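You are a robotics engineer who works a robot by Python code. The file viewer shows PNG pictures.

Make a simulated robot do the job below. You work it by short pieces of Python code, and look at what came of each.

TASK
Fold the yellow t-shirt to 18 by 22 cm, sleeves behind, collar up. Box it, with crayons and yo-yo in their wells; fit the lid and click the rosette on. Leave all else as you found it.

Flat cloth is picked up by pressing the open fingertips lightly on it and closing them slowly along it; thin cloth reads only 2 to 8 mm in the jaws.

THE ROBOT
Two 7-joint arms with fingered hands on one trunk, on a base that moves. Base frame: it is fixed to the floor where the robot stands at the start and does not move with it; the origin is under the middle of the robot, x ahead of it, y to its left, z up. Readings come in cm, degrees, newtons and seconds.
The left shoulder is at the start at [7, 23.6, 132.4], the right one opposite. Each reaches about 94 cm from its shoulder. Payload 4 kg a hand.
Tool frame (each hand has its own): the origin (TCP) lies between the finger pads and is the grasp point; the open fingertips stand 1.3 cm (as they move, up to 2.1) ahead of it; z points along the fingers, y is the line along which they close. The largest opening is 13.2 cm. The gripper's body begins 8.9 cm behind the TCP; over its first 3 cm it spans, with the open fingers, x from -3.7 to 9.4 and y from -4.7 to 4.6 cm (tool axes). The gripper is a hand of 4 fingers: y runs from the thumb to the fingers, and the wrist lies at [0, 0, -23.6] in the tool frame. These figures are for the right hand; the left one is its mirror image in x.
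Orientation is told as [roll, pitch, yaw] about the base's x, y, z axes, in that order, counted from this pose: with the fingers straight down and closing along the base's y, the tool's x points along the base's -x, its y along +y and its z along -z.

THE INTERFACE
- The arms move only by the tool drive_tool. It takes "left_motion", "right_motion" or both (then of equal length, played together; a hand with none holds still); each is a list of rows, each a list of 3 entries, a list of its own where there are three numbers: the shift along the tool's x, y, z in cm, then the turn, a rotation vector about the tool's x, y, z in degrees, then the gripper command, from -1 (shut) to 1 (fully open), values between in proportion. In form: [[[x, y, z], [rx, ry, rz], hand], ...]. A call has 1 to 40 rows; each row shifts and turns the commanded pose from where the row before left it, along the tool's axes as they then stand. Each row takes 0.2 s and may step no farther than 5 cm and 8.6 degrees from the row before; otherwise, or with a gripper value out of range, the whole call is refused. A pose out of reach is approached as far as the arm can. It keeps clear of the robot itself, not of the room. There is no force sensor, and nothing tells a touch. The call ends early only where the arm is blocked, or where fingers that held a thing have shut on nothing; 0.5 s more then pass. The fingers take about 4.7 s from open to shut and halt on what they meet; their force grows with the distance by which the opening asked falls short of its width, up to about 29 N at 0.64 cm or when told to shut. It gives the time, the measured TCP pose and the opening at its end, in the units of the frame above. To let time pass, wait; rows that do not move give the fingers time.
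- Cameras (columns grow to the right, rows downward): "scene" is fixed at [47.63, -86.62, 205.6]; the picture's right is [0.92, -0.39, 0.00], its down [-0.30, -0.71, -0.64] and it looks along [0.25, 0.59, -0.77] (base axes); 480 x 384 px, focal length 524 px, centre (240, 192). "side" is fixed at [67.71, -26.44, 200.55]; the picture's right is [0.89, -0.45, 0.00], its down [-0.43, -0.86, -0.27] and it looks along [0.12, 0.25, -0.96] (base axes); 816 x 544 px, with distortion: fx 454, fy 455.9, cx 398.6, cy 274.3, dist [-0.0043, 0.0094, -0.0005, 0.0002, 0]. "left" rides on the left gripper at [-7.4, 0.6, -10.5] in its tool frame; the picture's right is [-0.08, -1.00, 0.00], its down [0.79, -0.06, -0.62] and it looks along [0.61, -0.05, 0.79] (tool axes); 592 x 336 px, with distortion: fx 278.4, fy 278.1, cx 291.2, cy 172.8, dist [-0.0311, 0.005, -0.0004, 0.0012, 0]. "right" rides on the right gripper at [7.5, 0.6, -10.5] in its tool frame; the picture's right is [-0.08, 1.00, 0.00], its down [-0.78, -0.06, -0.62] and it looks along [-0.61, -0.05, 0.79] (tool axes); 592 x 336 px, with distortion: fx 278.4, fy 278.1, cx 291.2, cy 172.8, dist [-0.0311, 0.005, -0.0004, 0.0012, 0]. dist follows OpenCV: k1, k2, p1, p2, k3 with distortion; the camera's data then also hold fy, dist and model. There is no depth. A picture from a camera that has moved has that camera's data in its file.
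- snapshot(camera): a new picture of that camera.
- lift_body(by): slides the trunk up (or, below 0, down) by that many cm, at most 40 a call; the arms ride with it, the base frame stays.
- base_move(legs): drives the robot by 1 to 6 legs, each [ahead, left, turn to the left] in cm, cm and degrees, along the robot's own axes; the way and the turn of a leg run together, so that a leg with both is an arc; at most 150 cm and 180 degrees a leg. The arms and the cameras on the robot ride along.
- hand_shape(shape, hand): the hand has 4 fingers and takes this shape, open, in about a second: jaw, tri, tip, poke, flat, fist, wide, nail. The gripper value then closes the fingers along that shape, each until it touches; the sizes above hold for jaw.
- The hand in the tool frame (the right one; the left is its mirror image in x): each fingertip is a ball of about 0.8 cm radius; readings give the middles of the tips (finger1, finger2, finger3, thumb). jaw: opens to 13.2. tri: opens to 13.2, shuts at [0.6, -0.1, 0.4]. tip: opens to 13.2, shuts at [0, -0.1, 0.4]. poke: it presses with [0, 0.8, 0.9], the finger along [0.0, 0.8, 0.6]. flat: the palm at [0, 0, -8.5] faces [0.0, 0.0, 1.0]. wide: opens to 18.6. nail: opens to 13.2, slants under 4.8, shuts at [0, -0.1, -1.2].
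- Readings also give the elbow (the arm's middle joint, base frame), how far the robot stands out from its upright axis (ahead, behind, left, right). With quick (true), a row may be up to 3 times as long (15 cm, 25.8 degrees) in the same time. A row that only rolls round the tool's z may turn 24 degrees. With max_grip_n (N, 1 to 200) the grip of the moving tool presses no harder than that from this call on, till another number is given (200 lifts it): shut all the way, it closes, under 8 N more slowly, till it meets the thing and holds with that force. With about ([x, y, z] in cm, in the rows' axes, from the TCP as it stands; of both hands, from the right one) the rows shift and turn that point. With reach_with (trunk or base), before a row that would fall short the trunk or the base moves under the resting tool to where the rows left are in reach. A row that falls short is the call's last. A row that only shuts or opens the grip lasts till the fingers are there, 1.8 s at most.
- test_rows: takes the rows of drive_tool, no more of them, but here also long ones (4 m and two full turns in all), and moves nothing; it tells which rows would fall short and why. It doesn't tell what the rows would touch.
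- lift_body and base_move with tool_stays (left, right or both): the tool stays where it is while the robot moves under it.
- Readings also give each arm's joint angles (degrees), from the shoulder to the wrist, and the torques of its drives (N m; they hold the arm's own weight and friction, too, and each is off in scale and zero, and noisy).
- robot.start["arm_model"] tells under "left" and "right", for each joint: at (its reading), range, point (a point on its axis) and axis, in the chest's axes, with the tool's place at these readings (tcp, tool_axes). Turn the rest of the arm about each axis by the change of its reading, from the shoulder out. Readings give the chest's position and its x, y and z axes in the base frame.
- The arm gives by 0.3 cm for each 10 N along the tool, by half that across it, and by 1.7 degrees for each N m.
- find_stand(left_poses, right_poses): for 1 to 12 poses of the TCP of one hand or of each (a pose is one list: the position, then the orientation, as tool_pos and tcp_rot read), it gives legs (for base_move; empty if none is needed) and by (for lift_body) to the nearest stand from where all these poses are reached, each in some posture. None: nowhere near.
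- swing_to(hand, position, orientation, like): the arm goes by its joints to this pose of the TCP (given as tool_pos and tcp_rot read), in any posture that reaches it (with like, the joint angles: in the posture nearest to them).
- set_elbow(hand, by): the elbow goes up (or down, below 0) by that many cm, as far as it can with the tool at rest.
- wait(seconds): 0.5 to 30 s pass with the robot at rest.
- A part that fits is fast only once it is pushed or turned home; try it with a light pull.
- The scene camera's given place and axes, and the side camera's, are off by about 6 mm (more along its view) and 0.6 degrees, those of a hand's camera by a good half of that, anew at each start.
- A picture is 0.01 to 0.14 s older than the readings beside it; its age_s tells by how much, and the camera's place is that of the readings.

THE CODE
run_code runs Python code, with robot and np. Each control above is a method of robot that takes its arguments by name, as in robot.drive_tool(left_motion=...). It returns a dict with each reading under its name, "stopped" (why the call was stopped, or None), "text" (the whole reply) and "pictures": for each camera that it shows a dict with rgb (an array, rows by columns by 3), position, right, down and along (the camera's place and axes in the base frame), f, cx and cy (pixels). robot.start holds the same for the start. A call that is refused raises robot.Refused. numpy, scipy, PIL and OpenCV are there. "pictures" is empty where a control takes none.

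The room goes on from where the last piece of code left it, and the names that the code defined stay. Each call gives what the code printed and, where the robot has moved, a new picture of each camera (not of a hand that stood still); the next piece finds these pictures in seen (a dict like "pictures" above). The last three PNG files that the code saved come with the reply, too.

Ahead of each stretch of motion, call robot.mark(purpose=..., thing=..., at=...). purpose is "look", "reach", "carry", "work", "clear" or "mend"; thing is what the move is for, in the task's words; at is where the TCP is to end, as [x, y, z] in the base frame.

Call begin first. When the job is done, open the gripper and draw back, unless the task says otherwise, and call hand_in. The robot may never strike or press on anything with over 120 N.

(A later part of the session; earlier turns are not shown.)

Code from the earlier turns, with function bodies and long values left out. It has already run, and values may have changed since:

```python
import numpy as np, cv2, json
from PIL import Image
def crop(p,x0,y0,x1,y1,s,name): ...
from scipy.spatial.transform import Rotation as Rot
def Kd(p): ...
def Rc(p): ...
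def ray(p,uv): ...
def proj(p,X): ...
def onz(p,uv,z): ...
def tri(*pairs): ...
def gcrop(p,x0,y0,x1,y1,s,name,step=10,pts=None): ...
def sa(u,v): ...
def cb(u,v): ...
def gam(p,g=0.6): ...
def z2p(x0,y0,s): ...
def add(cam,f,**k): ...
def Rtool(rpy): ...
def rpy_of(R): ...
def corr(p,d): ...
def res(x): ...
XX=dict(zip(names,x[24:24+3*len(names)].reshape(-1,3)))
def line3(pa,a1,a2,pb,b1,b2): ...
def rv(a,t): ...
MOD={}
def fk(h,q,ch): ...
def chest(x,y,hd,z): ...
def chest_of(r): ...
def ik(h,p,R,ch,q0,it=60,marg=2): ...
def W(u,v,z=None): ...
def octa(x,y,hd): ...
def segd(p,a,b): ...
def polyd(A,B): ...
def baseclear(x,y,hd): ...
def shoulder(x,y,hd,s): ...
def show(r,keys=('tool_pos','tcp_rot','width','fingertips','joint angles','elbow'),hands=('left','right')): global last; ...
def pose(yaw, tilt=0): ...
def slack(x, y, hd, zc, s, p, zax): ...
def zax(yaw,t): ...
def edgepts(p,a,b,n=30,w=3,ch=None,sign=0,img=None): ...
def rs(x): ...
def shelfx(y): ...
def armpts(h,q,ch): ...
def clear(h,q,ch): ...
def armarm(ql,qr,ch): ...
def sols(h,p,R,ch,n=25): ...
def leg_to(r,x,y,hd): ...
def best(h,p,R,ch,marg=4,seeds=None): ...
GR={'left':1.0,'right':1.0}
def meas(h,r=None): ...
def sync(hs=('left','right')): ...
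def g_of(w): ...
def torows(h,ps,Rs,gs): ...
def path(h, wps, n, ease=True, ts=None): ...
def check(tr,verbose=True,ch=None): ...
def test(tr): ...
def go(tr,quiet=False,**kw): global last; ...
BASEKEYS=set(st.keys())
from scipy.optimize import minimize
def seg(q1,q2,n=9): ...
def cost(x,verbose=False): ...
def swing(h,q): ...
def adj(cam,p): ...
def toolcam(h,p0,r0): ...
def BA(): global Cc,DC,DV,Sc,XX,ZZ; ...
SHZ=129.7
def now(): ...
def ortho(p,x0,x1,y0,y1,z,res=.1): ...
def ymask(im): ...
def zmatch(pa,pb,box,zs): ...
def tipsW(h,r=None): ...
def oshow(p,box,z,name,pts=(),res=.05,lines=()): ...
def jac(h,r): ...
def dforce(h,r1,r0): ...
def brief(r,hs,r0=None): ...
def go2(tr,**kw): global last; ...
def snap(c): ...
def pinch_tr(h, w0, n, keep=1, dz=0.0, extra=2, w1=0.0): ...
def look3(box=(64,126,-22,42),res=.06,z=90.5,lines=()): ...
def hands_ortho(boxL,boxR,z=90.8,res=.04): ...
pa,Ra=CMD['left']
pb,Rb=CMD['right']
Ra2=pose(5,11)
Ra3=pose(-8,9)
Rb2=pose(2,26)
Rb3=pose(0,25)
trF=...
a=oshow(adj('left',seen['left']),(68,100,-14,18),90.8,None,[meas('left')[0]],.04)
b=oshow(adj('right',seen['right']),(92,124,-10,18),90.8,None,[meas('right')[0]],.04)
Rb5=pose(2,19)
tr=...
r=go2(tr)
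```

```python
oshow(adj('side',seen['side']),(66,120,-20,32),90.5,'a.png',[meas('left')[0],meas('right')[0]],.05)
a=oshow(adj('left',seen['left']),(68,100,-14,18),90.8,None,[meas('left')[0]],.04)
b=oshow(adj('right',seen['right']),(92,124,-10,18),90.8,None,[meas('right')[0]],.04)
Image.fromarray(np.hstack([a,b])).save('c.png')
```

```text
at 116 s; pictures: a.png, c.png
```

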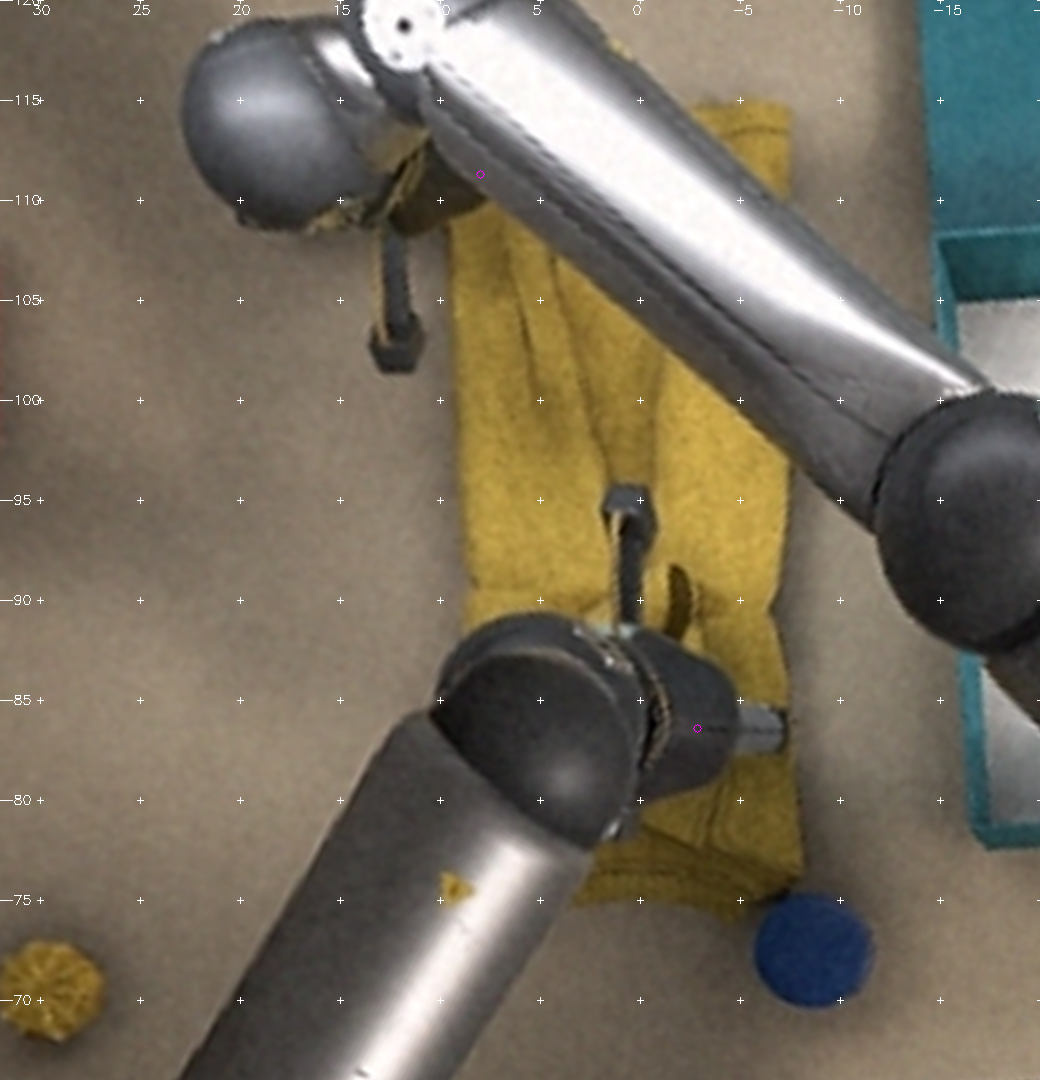

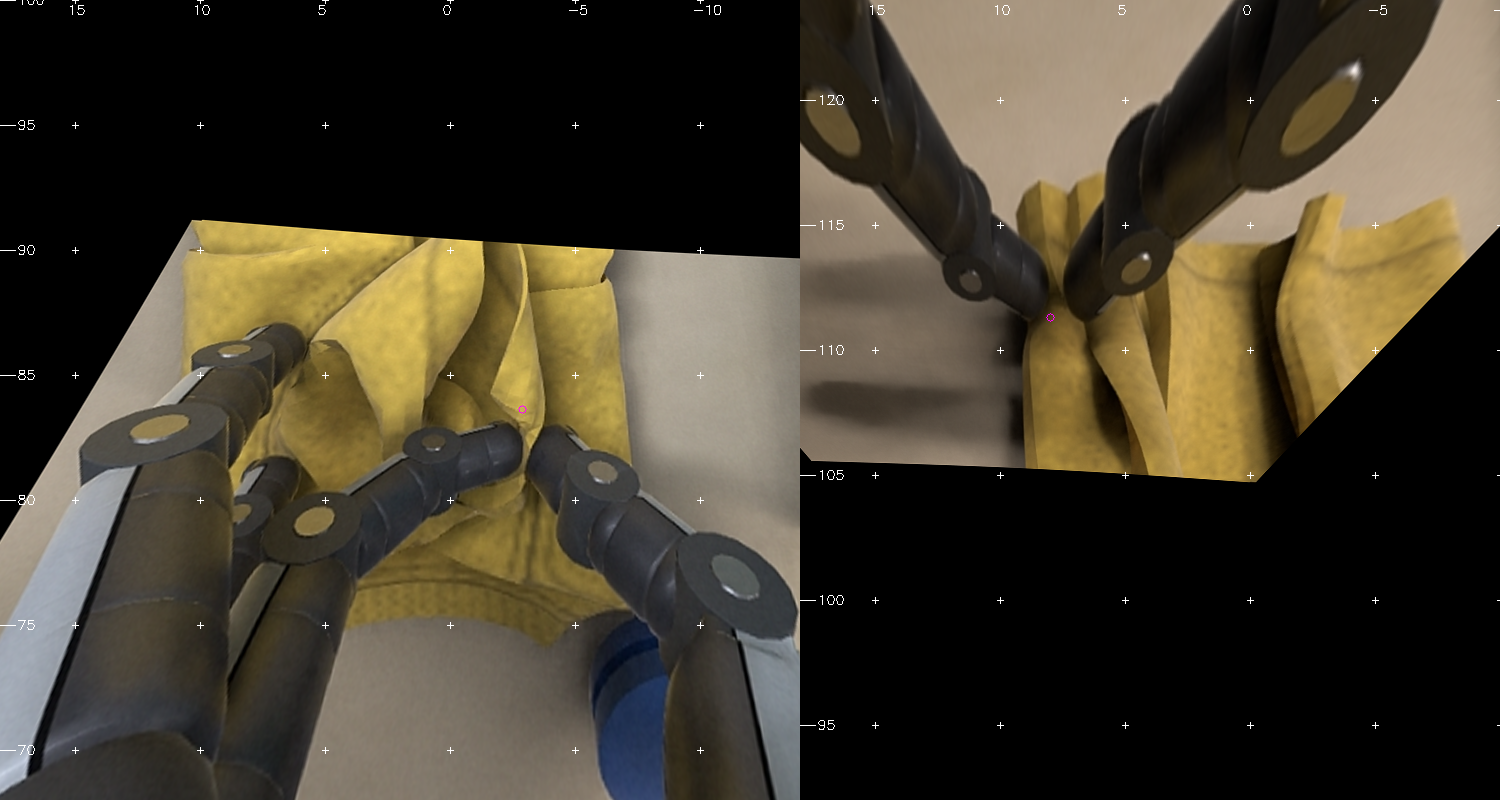

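```python
tr={'left':path('left',[([83.6,-1.8,93.6],Ra3,0),([83.6,-1.8,93.5],Ra3,3.4)],12,ts=[.4,1],ease=False),
    'right':path('right',[([111.3,9.5,92.05],Rb5),([111.3,9.55,92.05],Rb5),([111.0,9.6,94.5],Rb5)],12,ts=[.5,.65,1],ease=False)}
robot.mark(purpose='mend',thing='yellow t-shirt',at=[111.3,9.5,92.05])
r=go2(tr);brief(r,['left','right'])
```

```text
left cmdz 93.50 d [ 0.03 -0.04  0.01] w 3.29 f2 [0.03 2.53 0.52] th [-0.05 -2.66  0.42] tipz [92.98 93.11] F 
right cmdz 94.50 d [0.08 0.09 0.14] w 0.41 f2 [0.07 1.04 0.45] th [ 0.01 -1.08  0.37] tipz [94.19 94.29] F
at 119 s; pictures: scene, right, left, side
```

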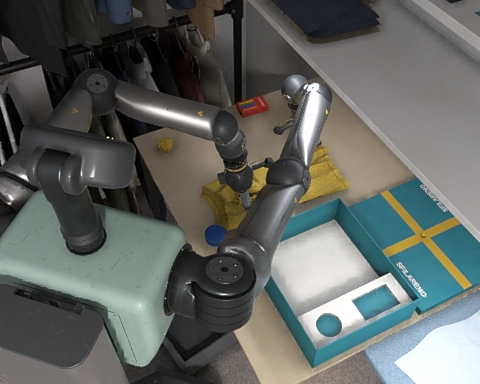

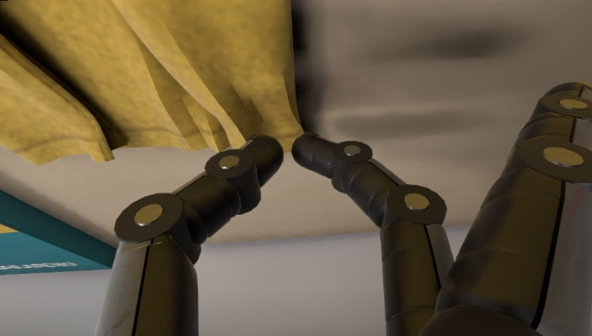

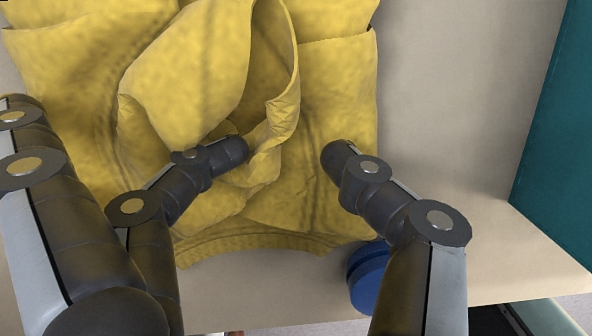

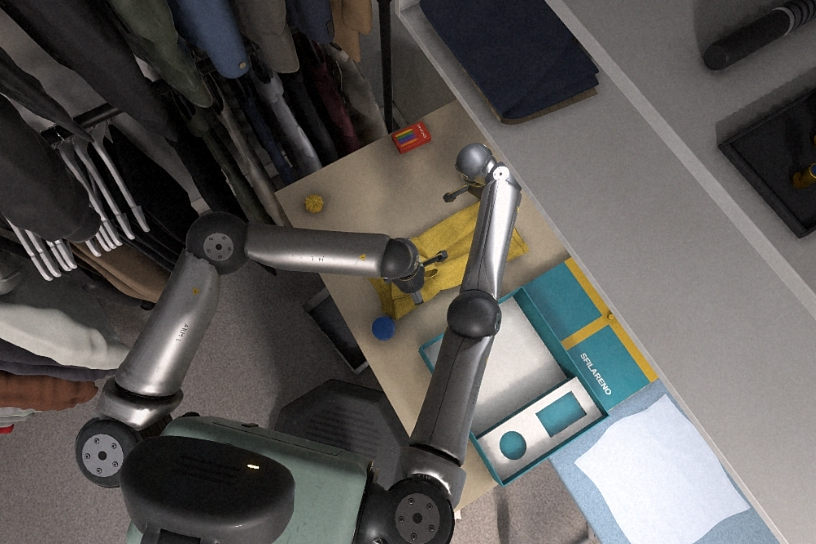

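```python
oshow(adj('side',seen['side']),(66,120,-20,32),90.5,'a.png',[meas('left')[0],meas('right')[0]],.05)
a=oshow(adj('left',seen['left']),(68,100,-14,18),90.8,None,[meas('left')[0]],.04)
b=oshow(adj('right',seen['right']),(92,124,-10,18),90.8,None,[meas('right')[0]],.04)
Image.fromarray(np.hstack([a,b])).save('c.png')
```

```text
at 119 s; pictures: a.png, c.png
```

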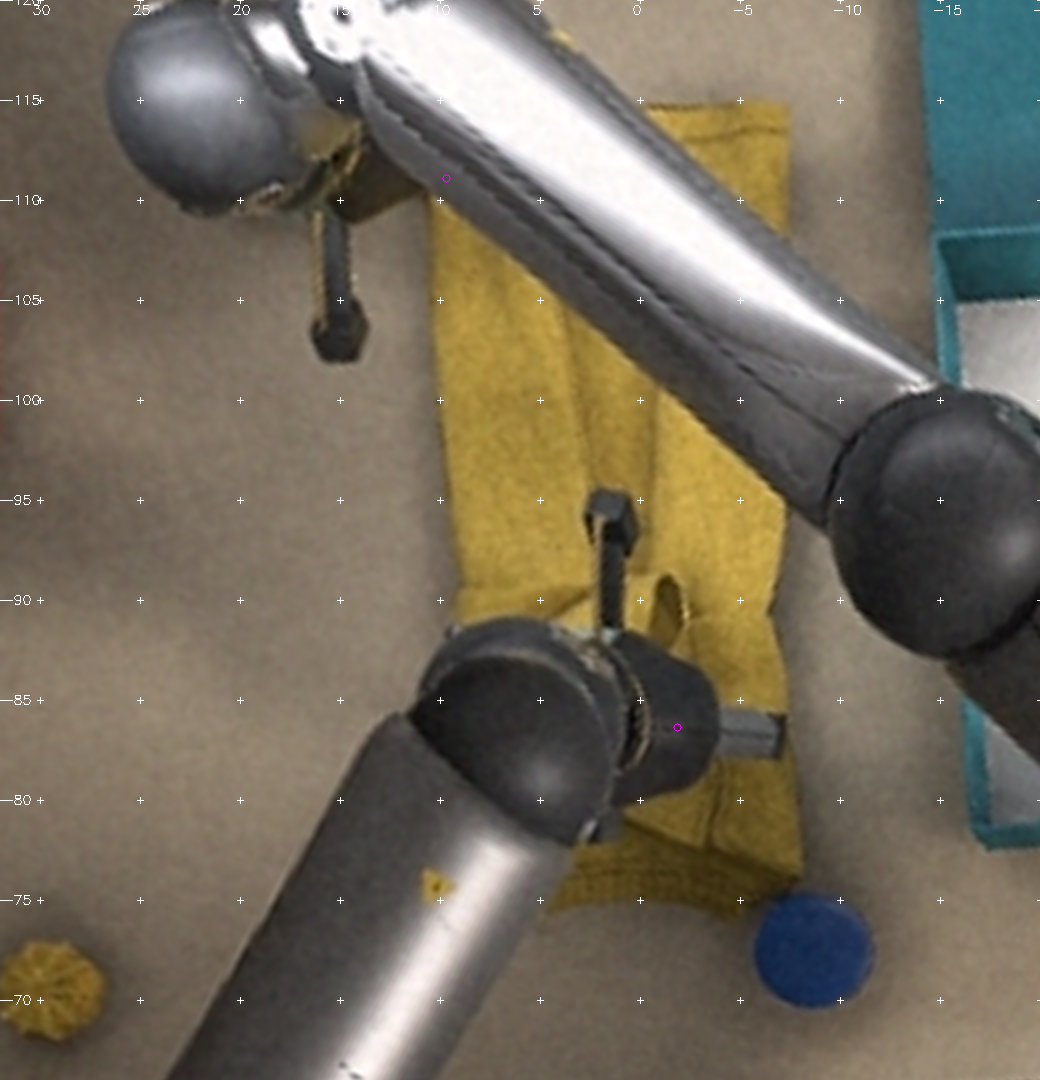

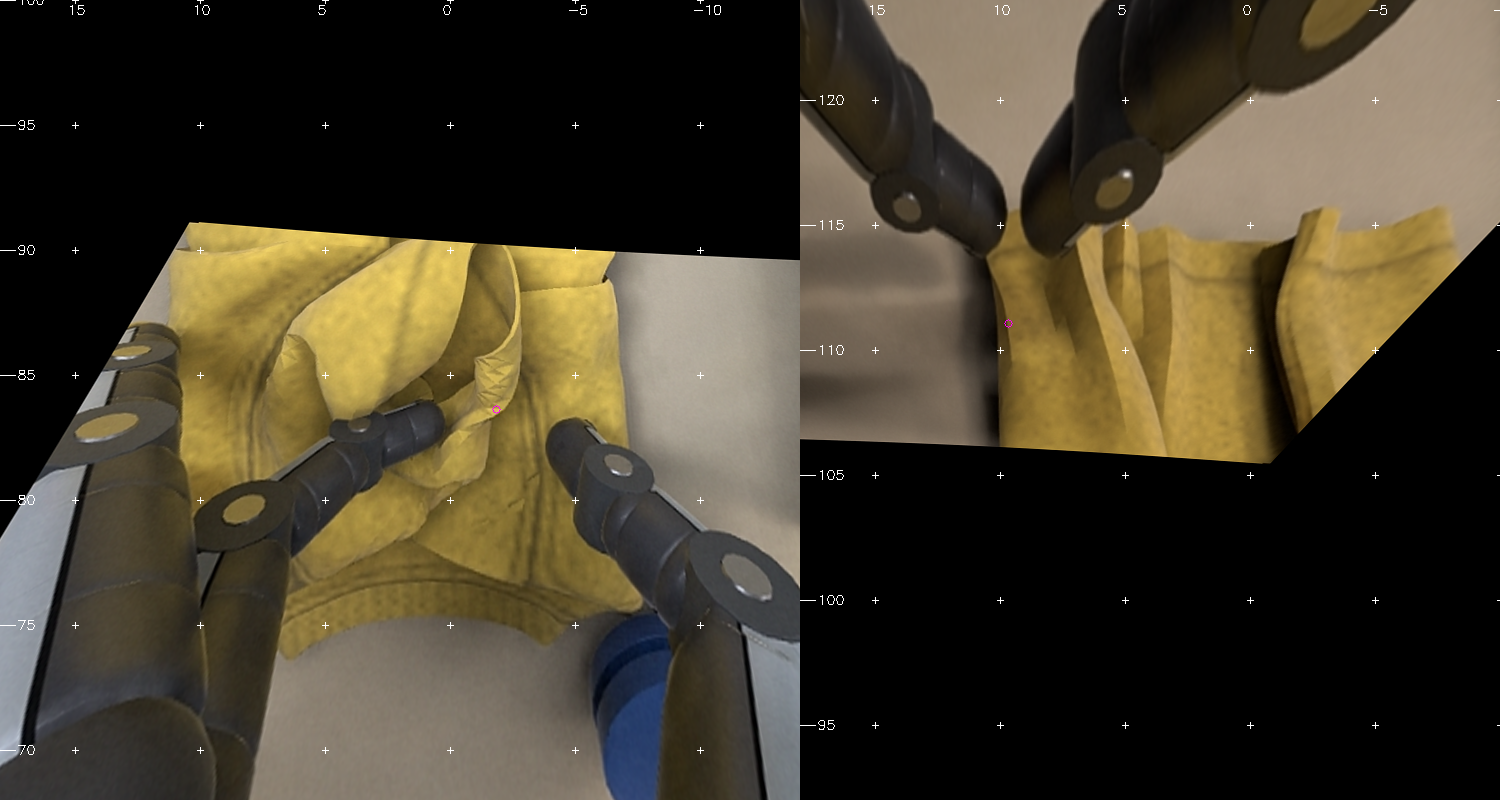

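```python
Rs=pose(-5,6)
tr={'left':path('left',[([83.6,-1.6,96.3],Rs),([84.3,1.5,97.3],Rs),([85.2,4.2,96.2],Rs),([85.2,4.2,93.6],Rs),([85,0.5,93.3],Rs),([84.8,-2.6,93.3],Rs),([84,-2,97.5],Rs),([81,6,101],pose(-3,4),4.0)],28,ts=[.1,.2,.3,.4,.56,.7,.83,1],ease=False),
    'right':path('right',[([108,7,96.5],pose(2,24),2),([105.5,4,98],pose(2,25),4)],28,ts=[.5,1])}
check(tr)
robot.mark(purpose='work',thing='yellow t-shirt',at=[84.8,-2.6,93.3])
r=go2(tr);show(r,keys=('tool_pos','joint angles','elbow'));now()
```

```text
left err 0.03 shelf,box [17.4 10.8] ymax 14.4 qend [ 116.   -3. -115.   75.  -66.   30. -152.] step 2.6 2.2
right err 2.67 shelf,box [ 5.7 -2.6] ymax 14.1 qend [  47.    4.   -5.   79.  -35. -112.  -10.] step 0.4 0.4
arm-arm 1.8
STOPPED stopped in row 28 (right hand): the arm was blocked; the commanded pose is now the measured one
{'stopped in row 28 (right hand)': 'the arm was blocked; the commanded pose is now the measured one'}
t 124.6 stopped stopped in row 28 (right hand): the arm was blocked; the commanded pose is now the measured one base [39.22, -32.62, 49.9] chest [39.32, -32.24, 123.92]
left tool_pos=[82.51, 1.13, 99.46] joint angles=[114.2, -6.5, -112.5, 78.0, -64.8, 25.6, -146.4] elbow=[51.62, 7.5, 136.89]
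right tool_pos=[105.48, 5.11, 99.01] joint angles=[50.1, -0.8, 3.6, 75.0, -54.3, -115.4, 3.0] elbow=[80.1, -20.89, 104.1]
{'left': [19.1, 16.9, 13.2], 'right': [7.4, -0.9, 9.2]} arm-arm 2.9
at 125 s; pictures: scene, right, left, side
```

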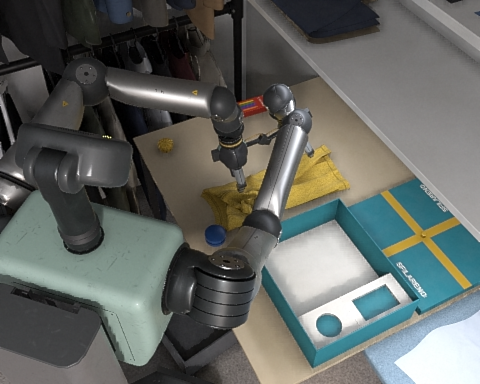

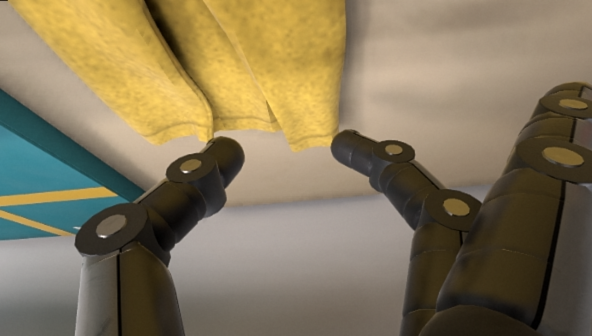

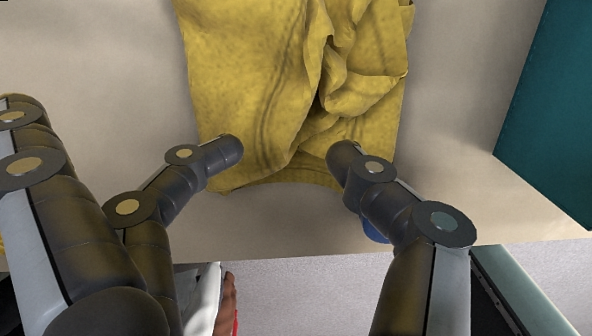

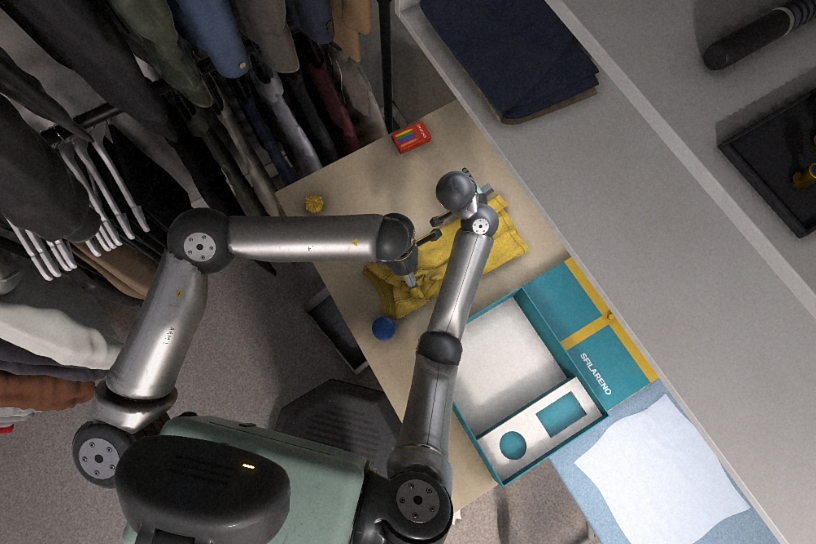

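```python
sync();print(r['right_joint torques'],GR)
sc=adj('side',seen['side']);cc=adj('scene',seen['scene'])
rim=[XX[k] for k in('bFL','bBL','bBR','bFR')]
gcrop(sc,405,245,675,525,3.5,'a.png',pts=proj(sc,rim));gcrop(cc,235,170,480,384,4,'b.png',pts=proj(cc,rim))
oshow(sc,(66,120,-20,32),90.5,'c.png',[],.05)
def selfmotion(h,q,ch,sgn,n=60):
    p,R,_,_=fk(h,q,ch);q=np.array(q,float);lim=MOD[h]['lim']
    for i in range(n):
        pp,RR,P,A=fk(h,q,ch);J=np.vstack([np.cross(A,pp-P).T,A.T*25]);v=np.linalg.svd(J)[2][-1]
        if i==0: v*=np.sign(v[2])*sgn
        else: v*=np.sign(v@v0)
        v0=v;q2,e=ik(h,p,R,ch,q+v*6,marg=-30);q=q2
        if i%4==0: print(q.round(0),fk(h,q,ch)[2][3].round(0),[float(a) for a in clear(h,q,ch)],'LIM' if((q<lim[:,0]+2)|(q>lim[:,1]-2)).any() else '')
        if abs(q[2])>140: break
selfmotion('right',last['right_joint angles'],chest_of(last),-1)
```

```text
[3.66, 2.26, -0.92, 8.11, 0.45, -0.23, -0.11] {'left': -0.3939393939393939, 'right': -0.3939393939393939}
[  49.    0.    2.   76.  -50. -115.   -0.] [ 80. -21. 104.] [7.4, -1.2, 9.2] LIM
[  48.    4.   -6.   79.  -32. -112.  -12.] [ 81. -23. 103.] [7.4, -2.0, 9.2] 
[  47.    8.  -14.   81.  -13. -111.  -25.] [ 82. -24. 103.] [7.4, -2.2, 9.2] 
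[  48.   11.  -21.   81.    5. -111.  -37.] [ 83. -25. 103.] [7.4, -1.7, 9.2] 
[  50.   13.  -29.   80.   24. -111.  -50.] [ 85. -26. 104.] [7.4, -0.7, 9.2] 
[  54.   16.  -38.   78.   42. -113.  -62.] [ 86. -26. 106.] [7.4, 0.8, 9.2] LIM
[  58.   17.  -47.   74.   60. -117.  -74.] [ 87. -25. 108.] [7.4, 2.9, 9.2] LIM
[  63.   18.  -57.   68.   76. -122.  -85.] [ 88. -24. 110.] [7.4, 5.4, 9.2] LIM
[  70.   19.  -69.   62.   90. -131.  -93.] [ 89. -24. 113.] [7.4, 8.3, 9.2] LIM
[  76.   19.  -84.   57.  100. -143.  -98.] [ 89. -23. 116.] [7.4, 11.1, 9.2] LIM
[  77.   19.  -86.   56.  101. -145.  -98.] [ 89. -23. 117.] [7.4, 11.3, 9.2] LIM
[  77.   19.  -86.   56.  101. -145.  -98.] [ 89. -23. 117.] [7.4, 11.3, 9.2] LIM
[  77.   19.  -86.   56.  101. -145.  -98.] [ 89. -23. 117.] [7.4, 11.3, 9.2] LIM
[  77.   19.  -86.   56.  101. -145.  -98.] [ 89. -23. 117.] [7.4, 11.3, 9.2] LIM
[  77.   19.  -86.   56.  101. -145.  -98.] [ 89. -23. 117.] [7.4, 11.3, 9.2] LIM
at 125 s; pictures: a.png, b.png, c.png
```

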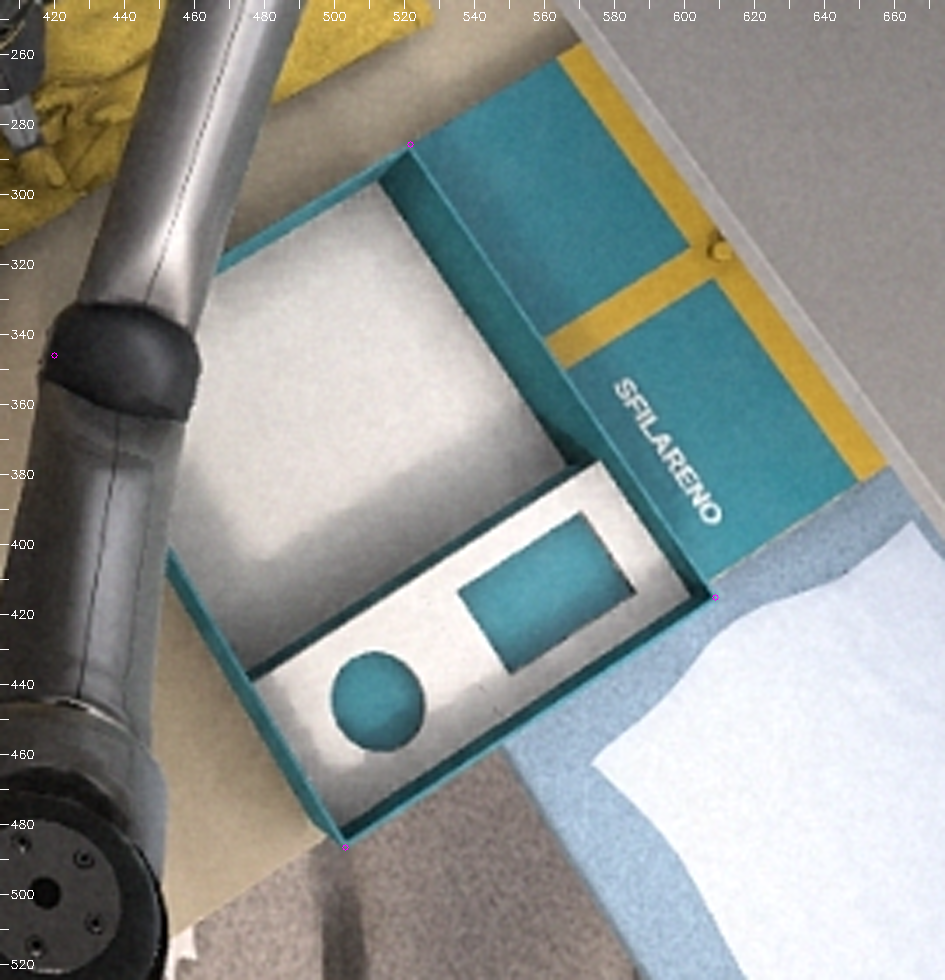

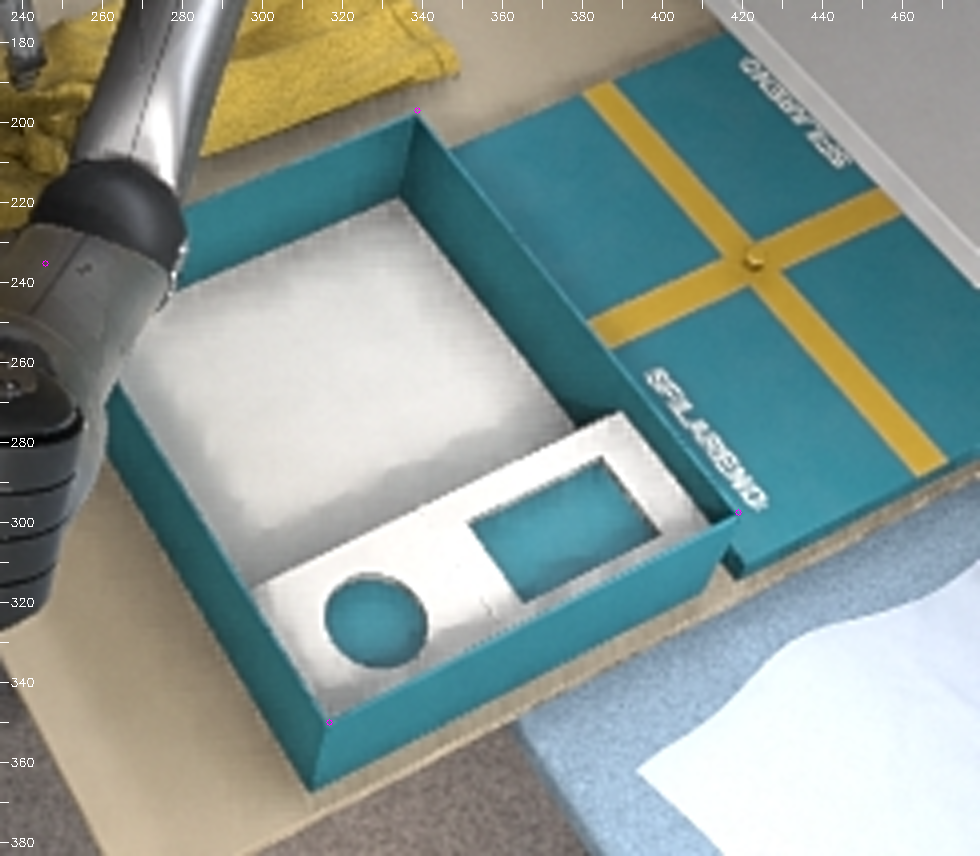

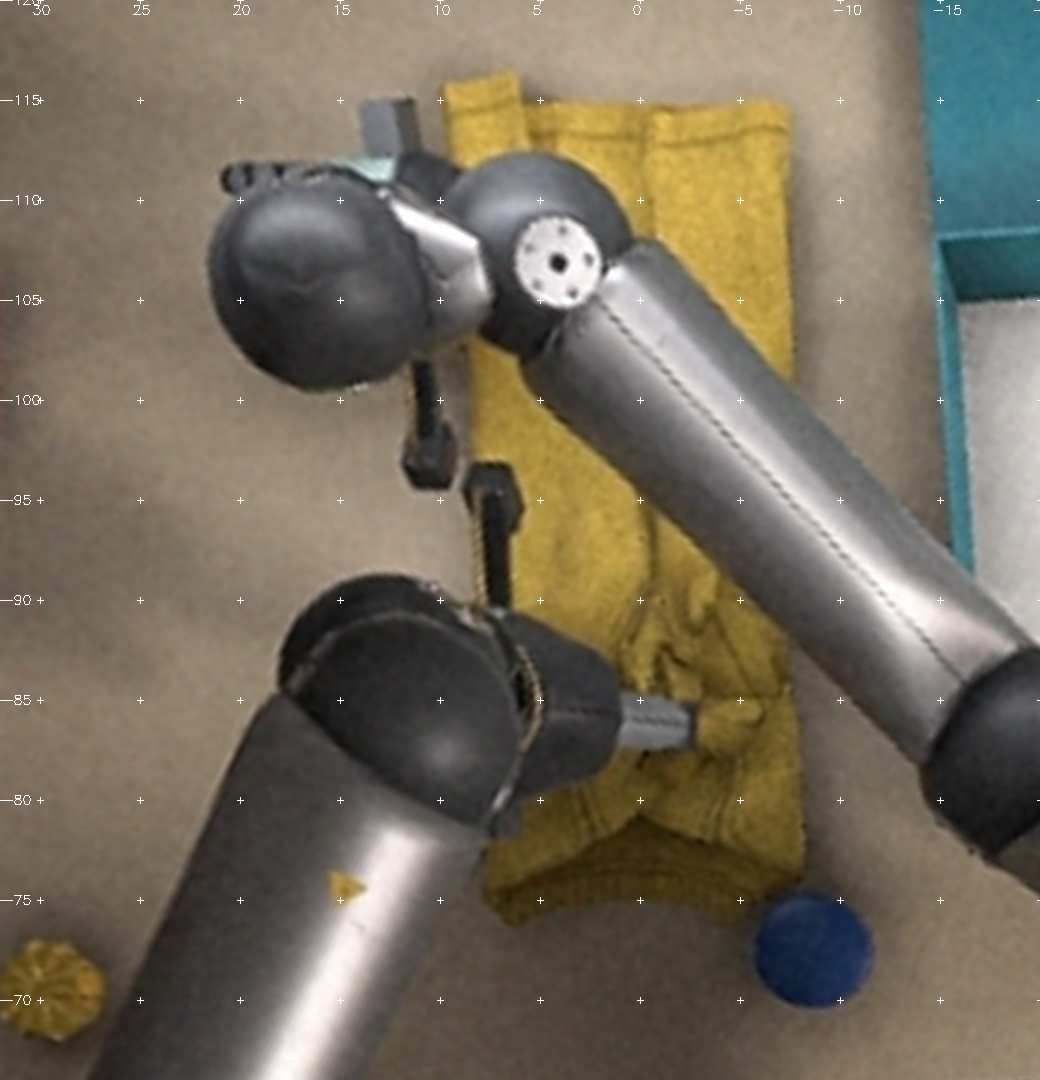

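```python
robot.mark(purpose='mend',thing='box',at=[105.5,5.1,108])
r=robot.lift_body(by=9);show(r,keys=('tool_pos','tcp_rot','joint angles','joint torques','elbow'));sync();now();print({k:r[k] for k in r if k not in BASEKEYS})
```

```text
t 126.3 stopped None base [39.21, -32.63, 49.8] chest [39.71, -32.43, 132.87]
left tool_pos=[82.83, 0.9, 108.51] tcp_rot=[-0.2, -5.4, -4.2] joint angles=[114.5, -6.5, -112.5, 78.2, -64.7, 25.9, -146.2] joint torques=[20.61, 4.35, 9.85, -4.59, 0.23, -0.5, -0.14] elbow=[51.59, 7.4, 145.99]
right tool_pos=[105.83, 4.85, 107.82] tcp_rot=[0.7, -25.5, 2.0] joint angles=[50.0, -0.7, 3.5, 75.2, -54.2, -115.5, 2.9] joint torques=[18.26, -1.0, 0.23, 8.82, 0.46, -0.24, -0.26] elbow=[80.11, -20.9, 113.0]
{'left': [14.0, 22.8, 12.9], 'right': [1.8, 7.9, 8.9]} arm-arm 2.8
{}
at 126 s; pictures: scene, right, left, side
```

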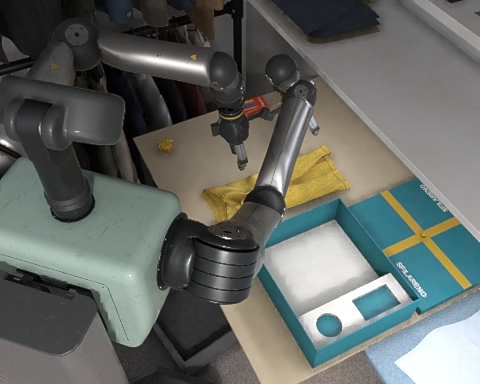

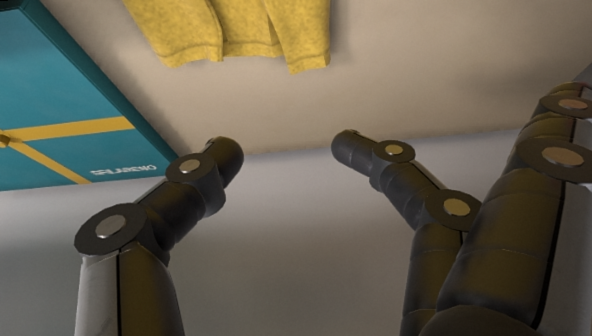

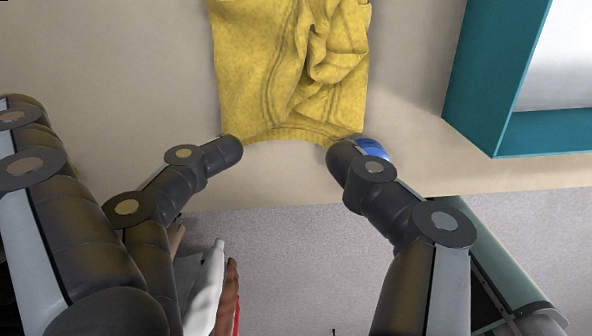

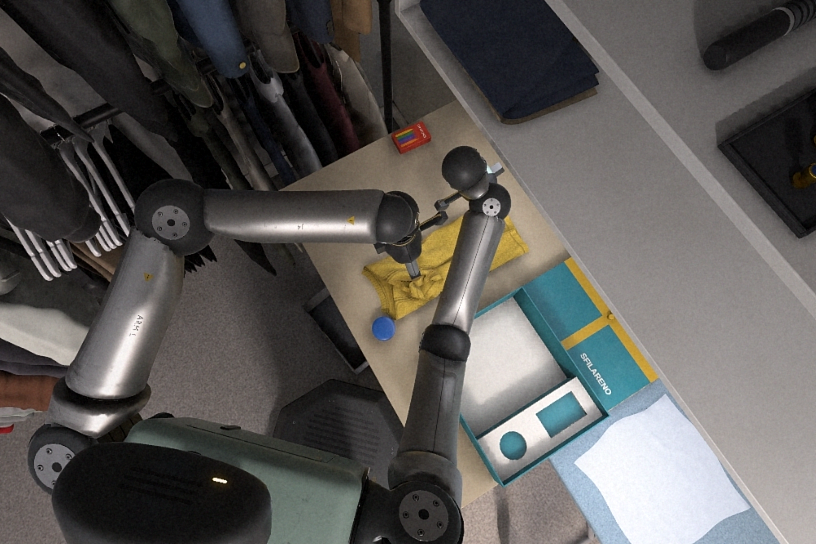

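```python
ch=chest_of(last);qr0=np.array(last['right_joint angles'],float)
ql=ik('left',np.array([76,16,106.]),pose(10,3),ch,last['left_joint angles'])[0];print('left',ql.round(0))
def swingcheck(h,q1,q2,qo,n=13,verbose=True):
    T=[];cl=[];aa=[];zl=[]
    for t in np.linspace(0,1,n):
        q=q1+(q2-q1)*t;p,R,P,A=fk(h,q,ch);T.append(p);cl.append(clear(h,q,ch));aa.append(armarm(q,qo,ch) if h=='left' else armarm(qo,q,ch))
        zl.append(min((p+R@v)[2] for v in([0,10.3,-1.3],[0,-4,.4],[0,3,.5])))
    T=np.array(T);dev=max(segd(t,T[0],T[-1]) for t in T)
    print('dev',round(dev,1),'sink',round(min(T[0,2],T[-1,2])-T[:,2].min(),1),'shelf',[float(c[0]) for c in cl],'box',min(c[1] for c in cl),'aa',min(aa),'tipz',round(min(zl),1))
    if verbose: print(T.round(0)[::2].tolist())
for p,R in[([92,-12,106],pose(0,10)),([95,-8,106],pose(20,25)),([90,-14,108],pose(0,0))]:
    for j3 in(-95,-125):
        q,e=ik('right',np.array(p,float),R,ch,[110,40,j3,100,-70,0,95],marg=4);print(p,q.round(0),round(e,2));swingcheck('right',qr0,q,ql)
oshow(adj('left',seen['left']),(68,100,-14,18),90.8,'a.png',[],.035);oshow(adj('side',seen['side']),(66,120,-20,32),90.5,'b.png',[],.05);
```

```text
left [ 112.    7. -120.   76.  -65.   26. -150.]
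[92, -12, 106] [ 115.   44. -116.  115.  -80.    4.  118.] 0.0
dev 33.8 sink 0.0 shelf [1.8, 0.0, 0.9, 4.5, 8.4, 8.4, 7.0, 6.0, 5.4, 5.4, 6.0, 6.9, 7.9] box 7.9 aa -2.0 tipz 105.5
[[106.0, 5.0, 108.0], [104.0, 15.0, 124.0], [96.0, 21.0, 133.0], [89.0, 23.0, 131.0], [87.0, 17.0, 122.0], [90.0, 5.0, 112.0], [92.0, -12.0, 106.0]]
[92, -12, 106] [ 117.   44. -119.  116.  -78.    5.  118.] 0.0
dev 34.6 sink 0.0 shelf [1.8, -0.0, 1.1, 4.9, 9.1, 8.4, 7.1, 6.1, 5.6, 5.8, 6.6, 7.6, 8.6] box 7.9 aa -2.8 tipz 105.5
[[106.0, 5.0, 108.0], [104.0, 15.0, 125.0], [96.0, 22.0, 134.0], [88.0, 23.0, 131.0], [86.0, 18.0, 122.0], [90.0, 5.0, 112.0], [92.0, -12.0, 106.0]]
[95, -8, 106] [ 112.   42. -114.  117.  -80.  -14.  103.] 0.01
dev 33.0 sink 0.0 shelf [1.8, 0.2, 0.9, 4.3, 8.1, 8.9, 7.4, 6.3, 5.5, 5.2, 5.5, 6.2, 7.0] box 7.9 aa -1.1 tipz 105.5
[[106.0, 5.0, 108.0], [105.0, 14.0, 124.0], [97.0, 20.0, 133.0], [90.0, 22.0, 132.0], [88.0, 18.0, 124.0], [91.0, 8.0, 114.0], [95.0, -8.0, 106.0]]
[95, -8, 106] [ 118.   40. -123.  118.  -74.  -12.  104.] 0.0
dev 35.9 sink 0.0 shelf [1.8, 0.1, 1.8, 5.9, 10.3, 8.9, 7.7, 6.8, 6.3, 6.5, 7.3, 8.4, 9.6] box 7.9 aa -3.3 tipz 105.5
[[106.0, 5.0, 108.0], [104.0, 15.0, 125.0], [95.0, 21.0, 134.0], [87.0, 23.0, 133.0], [86.0, 19.0, 124.0], [90.0, 9.0, 113.0], [95.0, -8.0, 106.0]]
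[90, -14, 108] [ 118.   50. -114.  116.  -80.   15.  113.] 0.0
dev 33.9 sink 0.0 shelf [1.8, -0.4, 0.2, 3.7, 7.6, 7.5, 6.2, 5.2, 4.8, 5.2, 6.0, 6.9, 7.9] box 7.9 aa -0.1 tipz 107.5
[[106.0, 5.0, 108.0], [105.0, 15.0, 125.0], [97.0, 21.0, 134.0], [90.0, 22.0, 132.0], [88.0, 16.0, 123.0], [90.0, 3.0, 114.0], [90.0, -14.0, 108.0]]
[90, -14, 108] [ 119.   49. -116.  116.  -79.   15.  113.] 0.0
dev 34.5 sink 0.0 shelf [1.8, -0.4, 0.4, 4.1, 8.1, 7.5, 6.2, 5.3, 5.0, 5.5, 6.4, 7.4, 8.4] box 7.9 aa -0.6 tipz 107.5
[[106.0, 5.0, 108.0], [105.0, 15.0, 125.0], [97.0, 21.0, 134.0], [89.0, 22.0, 132.0], [88.0, 16.0, 123.0], [90.0, 3.0, 114.0], [90.0, -14.0, 108.0]]
at 126 s; pictures: a.png, b.png
```

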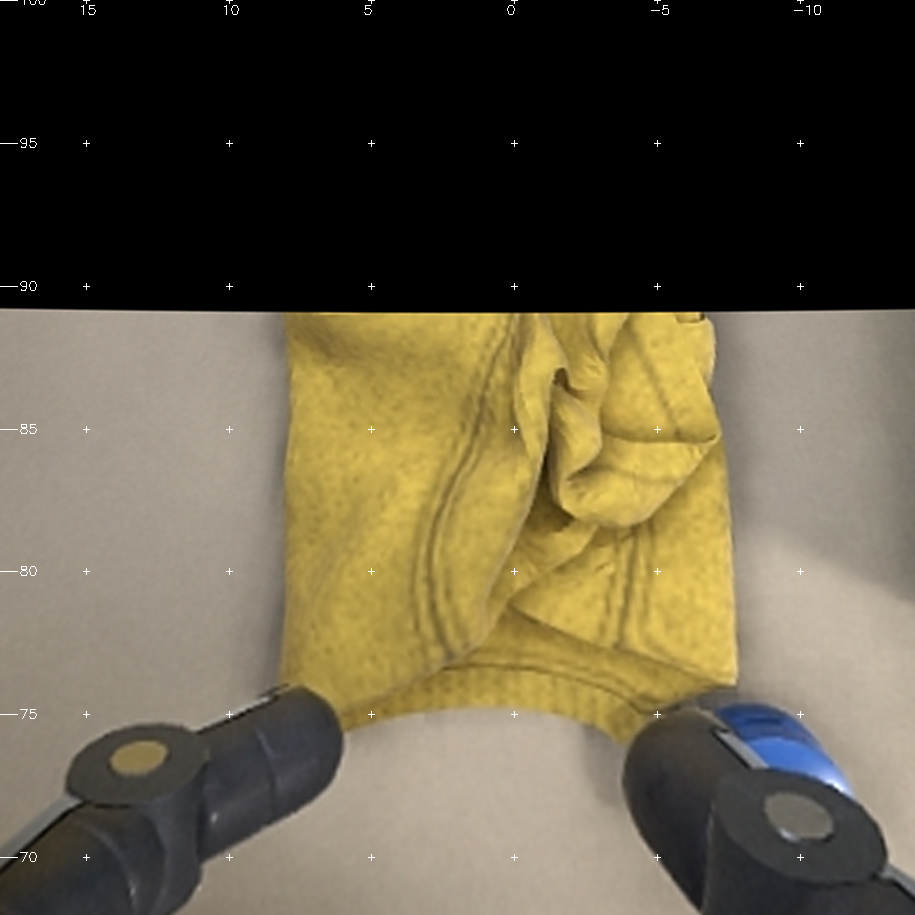

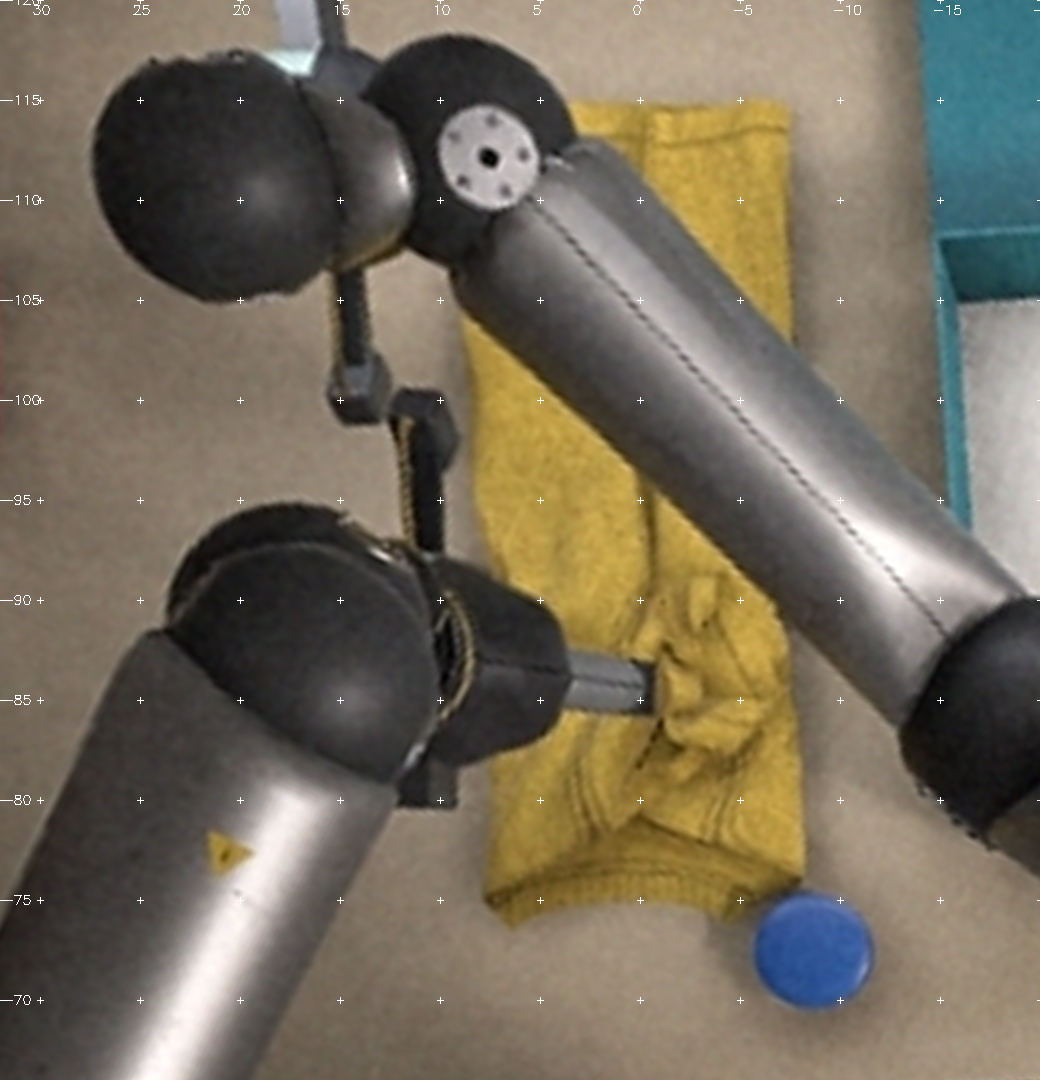

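```python
ql=ik('left',np.array([74,17,106.]),pose(12,3),ch,last['left_joint angles'])[0]
AL=armpts('left',ql,ch)
def segm(h,q1,q2,n=8):
    T=[];sh=[];bx=[];aa=[]
    for t in np.linspace(0,1,n):
        q=q1+(q2-q1)*t;p,R,P,A=fk(h,q,ch);T.append(p)
        o=[]
        for a,b,r0,r1 in[(P[1],P[3],6,5.5),(P[3],P[4],5.2,4.3),(P[4],P[5],4.3,4.2),(P[5],p,4.2,6)]:
            s=np.linspace(0,1,5)[:,None];o.append(np.c_[a+s*(b-a),r0+s*(r1-r0)])
        o=np.vstack(o+[[[*(p+R@[7.5,.6,-10.5]),2.5]],[[*(p+R@[0,10.3,-1.3]),2.5]]])
        dx=np.maximum(shelfx(o[:,1])-o[:,0],0);dz=np.maximum(np.maximum(SHZ-o[:,2],o[:,2]-134),0)
        sh.append((np.hypot(dx,dz)-o[:,3]).min());bx.append((o[:,2]-o[:,3]).min()-99.5)
        aa.append((np.linalg.norm(o[:,None,:3]-AL[None,:,:3],axis=2)-o[:,None,3]-AL[None,:,3]).min())
    T=np.array(T);return max(segd(t,T[0],T[-1]+1e-6) for t in T),min(T[0,2],T[-1,2])-T[:,2].min(),T,np.array(sh),np.array(bx),np.array(aa)
tp=np.array([92,-12,107.]);tR=pose(5,15)
def cost(x,verbose=False):
    qm,qb=x[:7],x[7:];c=0
    for k,(q1,q2) in enumerate(((qr0,qm),(qm,qb))):
        dev,sink,T,sh,bx,aa=segm('right',q1,q2)
        c+=np.linalg.norm(np.diff(T,axis=0),axis=1).sum()+.05*np.abs(q2-q1).sum()
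        lo=np.minimum(5,1.8+np.arange(8)*.9) if k==0 else 5
        c+=5*max(0,dev-14)**2+5*max(0,sink-2.5)**2+8*(np.maximum(lo-sh,0)**2).sum()+3*(np.maximum(1-bx,0)**2).sum()+3*(np.maximum(6-aa,0)**2).sum()
        if verbose: print(round(dev,1),round(sink,1),sh.round(1),bx.min().round(1),aa.min().round(1));print(T.round(0).tolist())
    p,R,P,A=fk('right',qb,ch)
    return c+.1*np.linalg.norm(p-tp)**2+.005*np.degrees(Rot.from_matrix(R@tR.T).magnitude())**2
bd=[(a+5,b-5) for a,b in MOD['right']['lim']]*2;bd[9]=(-140,-105);bd[1]=(-12,140)
bs=None
for qm in([60,25,-50,90,-50,-75,20],[65,20,-40,85,-20,-70,0]):
    s_=minimize(cost,np.r_[qm,[115,44,-116,115,-75,-10,110]],bounds=bd,method='L-BFGS-B',options=dict(maxiter=30,eps=.05))
    print(s_.fun,s_.x.round(0))
    if bs is None or s_.fun<bs.fun:bs=s_
cost(bs.x,True)
for qq in(bs.x[:7],bs.x[7:]):
    p,R,P,_=fk('right',qq,ch);print(p,rpy_of(R),R[:,2],P[3])
```

```text
67.66562660142542 [  65.   21.  -62.   79.  -79. -109.   23.  113.   40. -113.  102.  -79.    5.  106.]
77.17716297624797 [  72.   20.  -69.   64.  -70.  -96.    8.  115.   41. -119.  102.  -79.    6.  102.]
2.3 0.0 [1.8 2.6 3.9 4.4 5.5 6.5 7.7 9.4] 2.6 5.8
[[106.0, 5.0, 108.0], [106.0, 6.0, 111.0], [106.0, 7.0, 113.0], [106.0, 8.0, 115.0], [106.0, 8.0, 116.0], [106.0, 9.0, 116.0], [106.0, 8.0, 115.0], [107.0, 7.0, 114.0]]
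5.2 0.0 [9.4 8.7 6.6 5.3 4.7 4.9 6.2 6.7] 2.6 7.2
[[107.0, 7.0, 114.0], [106.0, 10.0, 114.0], [105.0, 11.0, 113.0], [103.0, 11.0, 112.0], [102.0, 9.0, 111.0], [100.0, 5.0, 109.0], [98.0, -0.0, 108.0], [95.0, -6.0, 108.0]]
[106.79   7.37 113.9 ] [-77.59 -43.93  88.38] [ 0.98  0.12 -0.15] [ 89.13 -25.59 119.77]
[ 95.35  -5.84 108.06] [  3.23 -10.45   3.38] [ 0.18  0.07 -0.98] [ 94.34 -35.56 143.05]
at 126 s; pictures: none, as the robot has not moved
```

```python
def safe(tr,sh=1.5,bx=1.5,aa=2.5,verbose=True):
    ch=chest_of(last);Q={};ok=True;n=len(list(tr.values())[0][0])
    for h in('left','right'):
        q=np.array(last[h+'_joint angles'],float);qs=[]
        if h in tr:
            es=[]
            for p,R in zip(tr[h][0],tr[h][1]):
                q,e=ik(h,p,R,ch,q,marg=1.5);qs.append(q);es.append(e)
            c=np.array([clear(h,q,ch) for q in qs]);rows=torows(h,*tr[h])
            s1=max(np.linalg.norm(a[0]) for a in rows);s2=max(np.linalg.norm(a[1]) for a in rows)
            if verbose: print(h,'err %.1f'%max(es),'shelf,box',c[:,:2].min(0),'ymax',c[:,2].max(),'qend',qs[-1].round(0),'step %.1f %.1f'%(s1,s2))
            ok&=max(es)<1.5 and c[:,0].min()>=sh and c[:,1].min()>=bx and c[:,2].max()<38.5 and s1<=5 and s2<=8.6
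        else: qs=[q]*n
        Q[h]=qs
    a=min(armarm(x,y,ch) for x,y in zip(Q['left'],Q['right']));ok&=a>=aa
    t=robot.test_rows(**{h+'_motion':torows(h,*tr[h]) for h in tr})['text'];ok&=t.startswith('every row')
    if verbose: print('arm-arm',a,'|',t.split('\n')[0] if t.startswith('every') else t,'| OK' if ok else '| NOT OK')
    return bool(ok)
robot.mark(purpose='mend',thing='yellow t-shirt',at=[95.4,-5.8,108])
tr={'left':path('left',[([79,7,108],pose(2,4)),([74,17,106],pose(12,3))],7)}
if safe(tr):
    go2(tr);qm=bs.x[:7];qb=bs.x[7:]
    try:
        r=swing('right',qm);now();print(np.array(r['right_joint angles'])-qm)
    except robot.Refused as e: print('refused',e)
```

```text
left err 0.0 shelf,box [14.6 23.8] ymax 21.6 qend [ 112.   11. -120.   80.  -66.   24. -148.] step 3.3 2.9
arm-arm 3.0 | every row is in reach | OK
t 131.3 stopped None base [39.21, -32.63, 49.8] chest [39.64, -32.4, 132.9]
right tool_pos=[106.73, 7.39, 113.96] tcp_rot=[-77.4, -44.0, 88.2] width=3.77 fingertips=[[2.34, 10.14, -1.17], [0.03, 2.8, 0.61], [-2.33, 10.14, -1.05], [-0.01, -2.98, 0.38]] joint angles=[65.4, 23.6, -65.9, 83.4, -67.7, -107.7, 14.3] elbow=[90.11, -27.0, 120.29]
{}
{'left': [21.9, 34.2, 21.3], 'right': [10.7, 15.3, 10.3]} arm-arm 7.2
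[ 0.86  3.02 -3.48  4.61 11.3   1.67 -8.78]
at 131 s; pictures: scene, right, left, side
```

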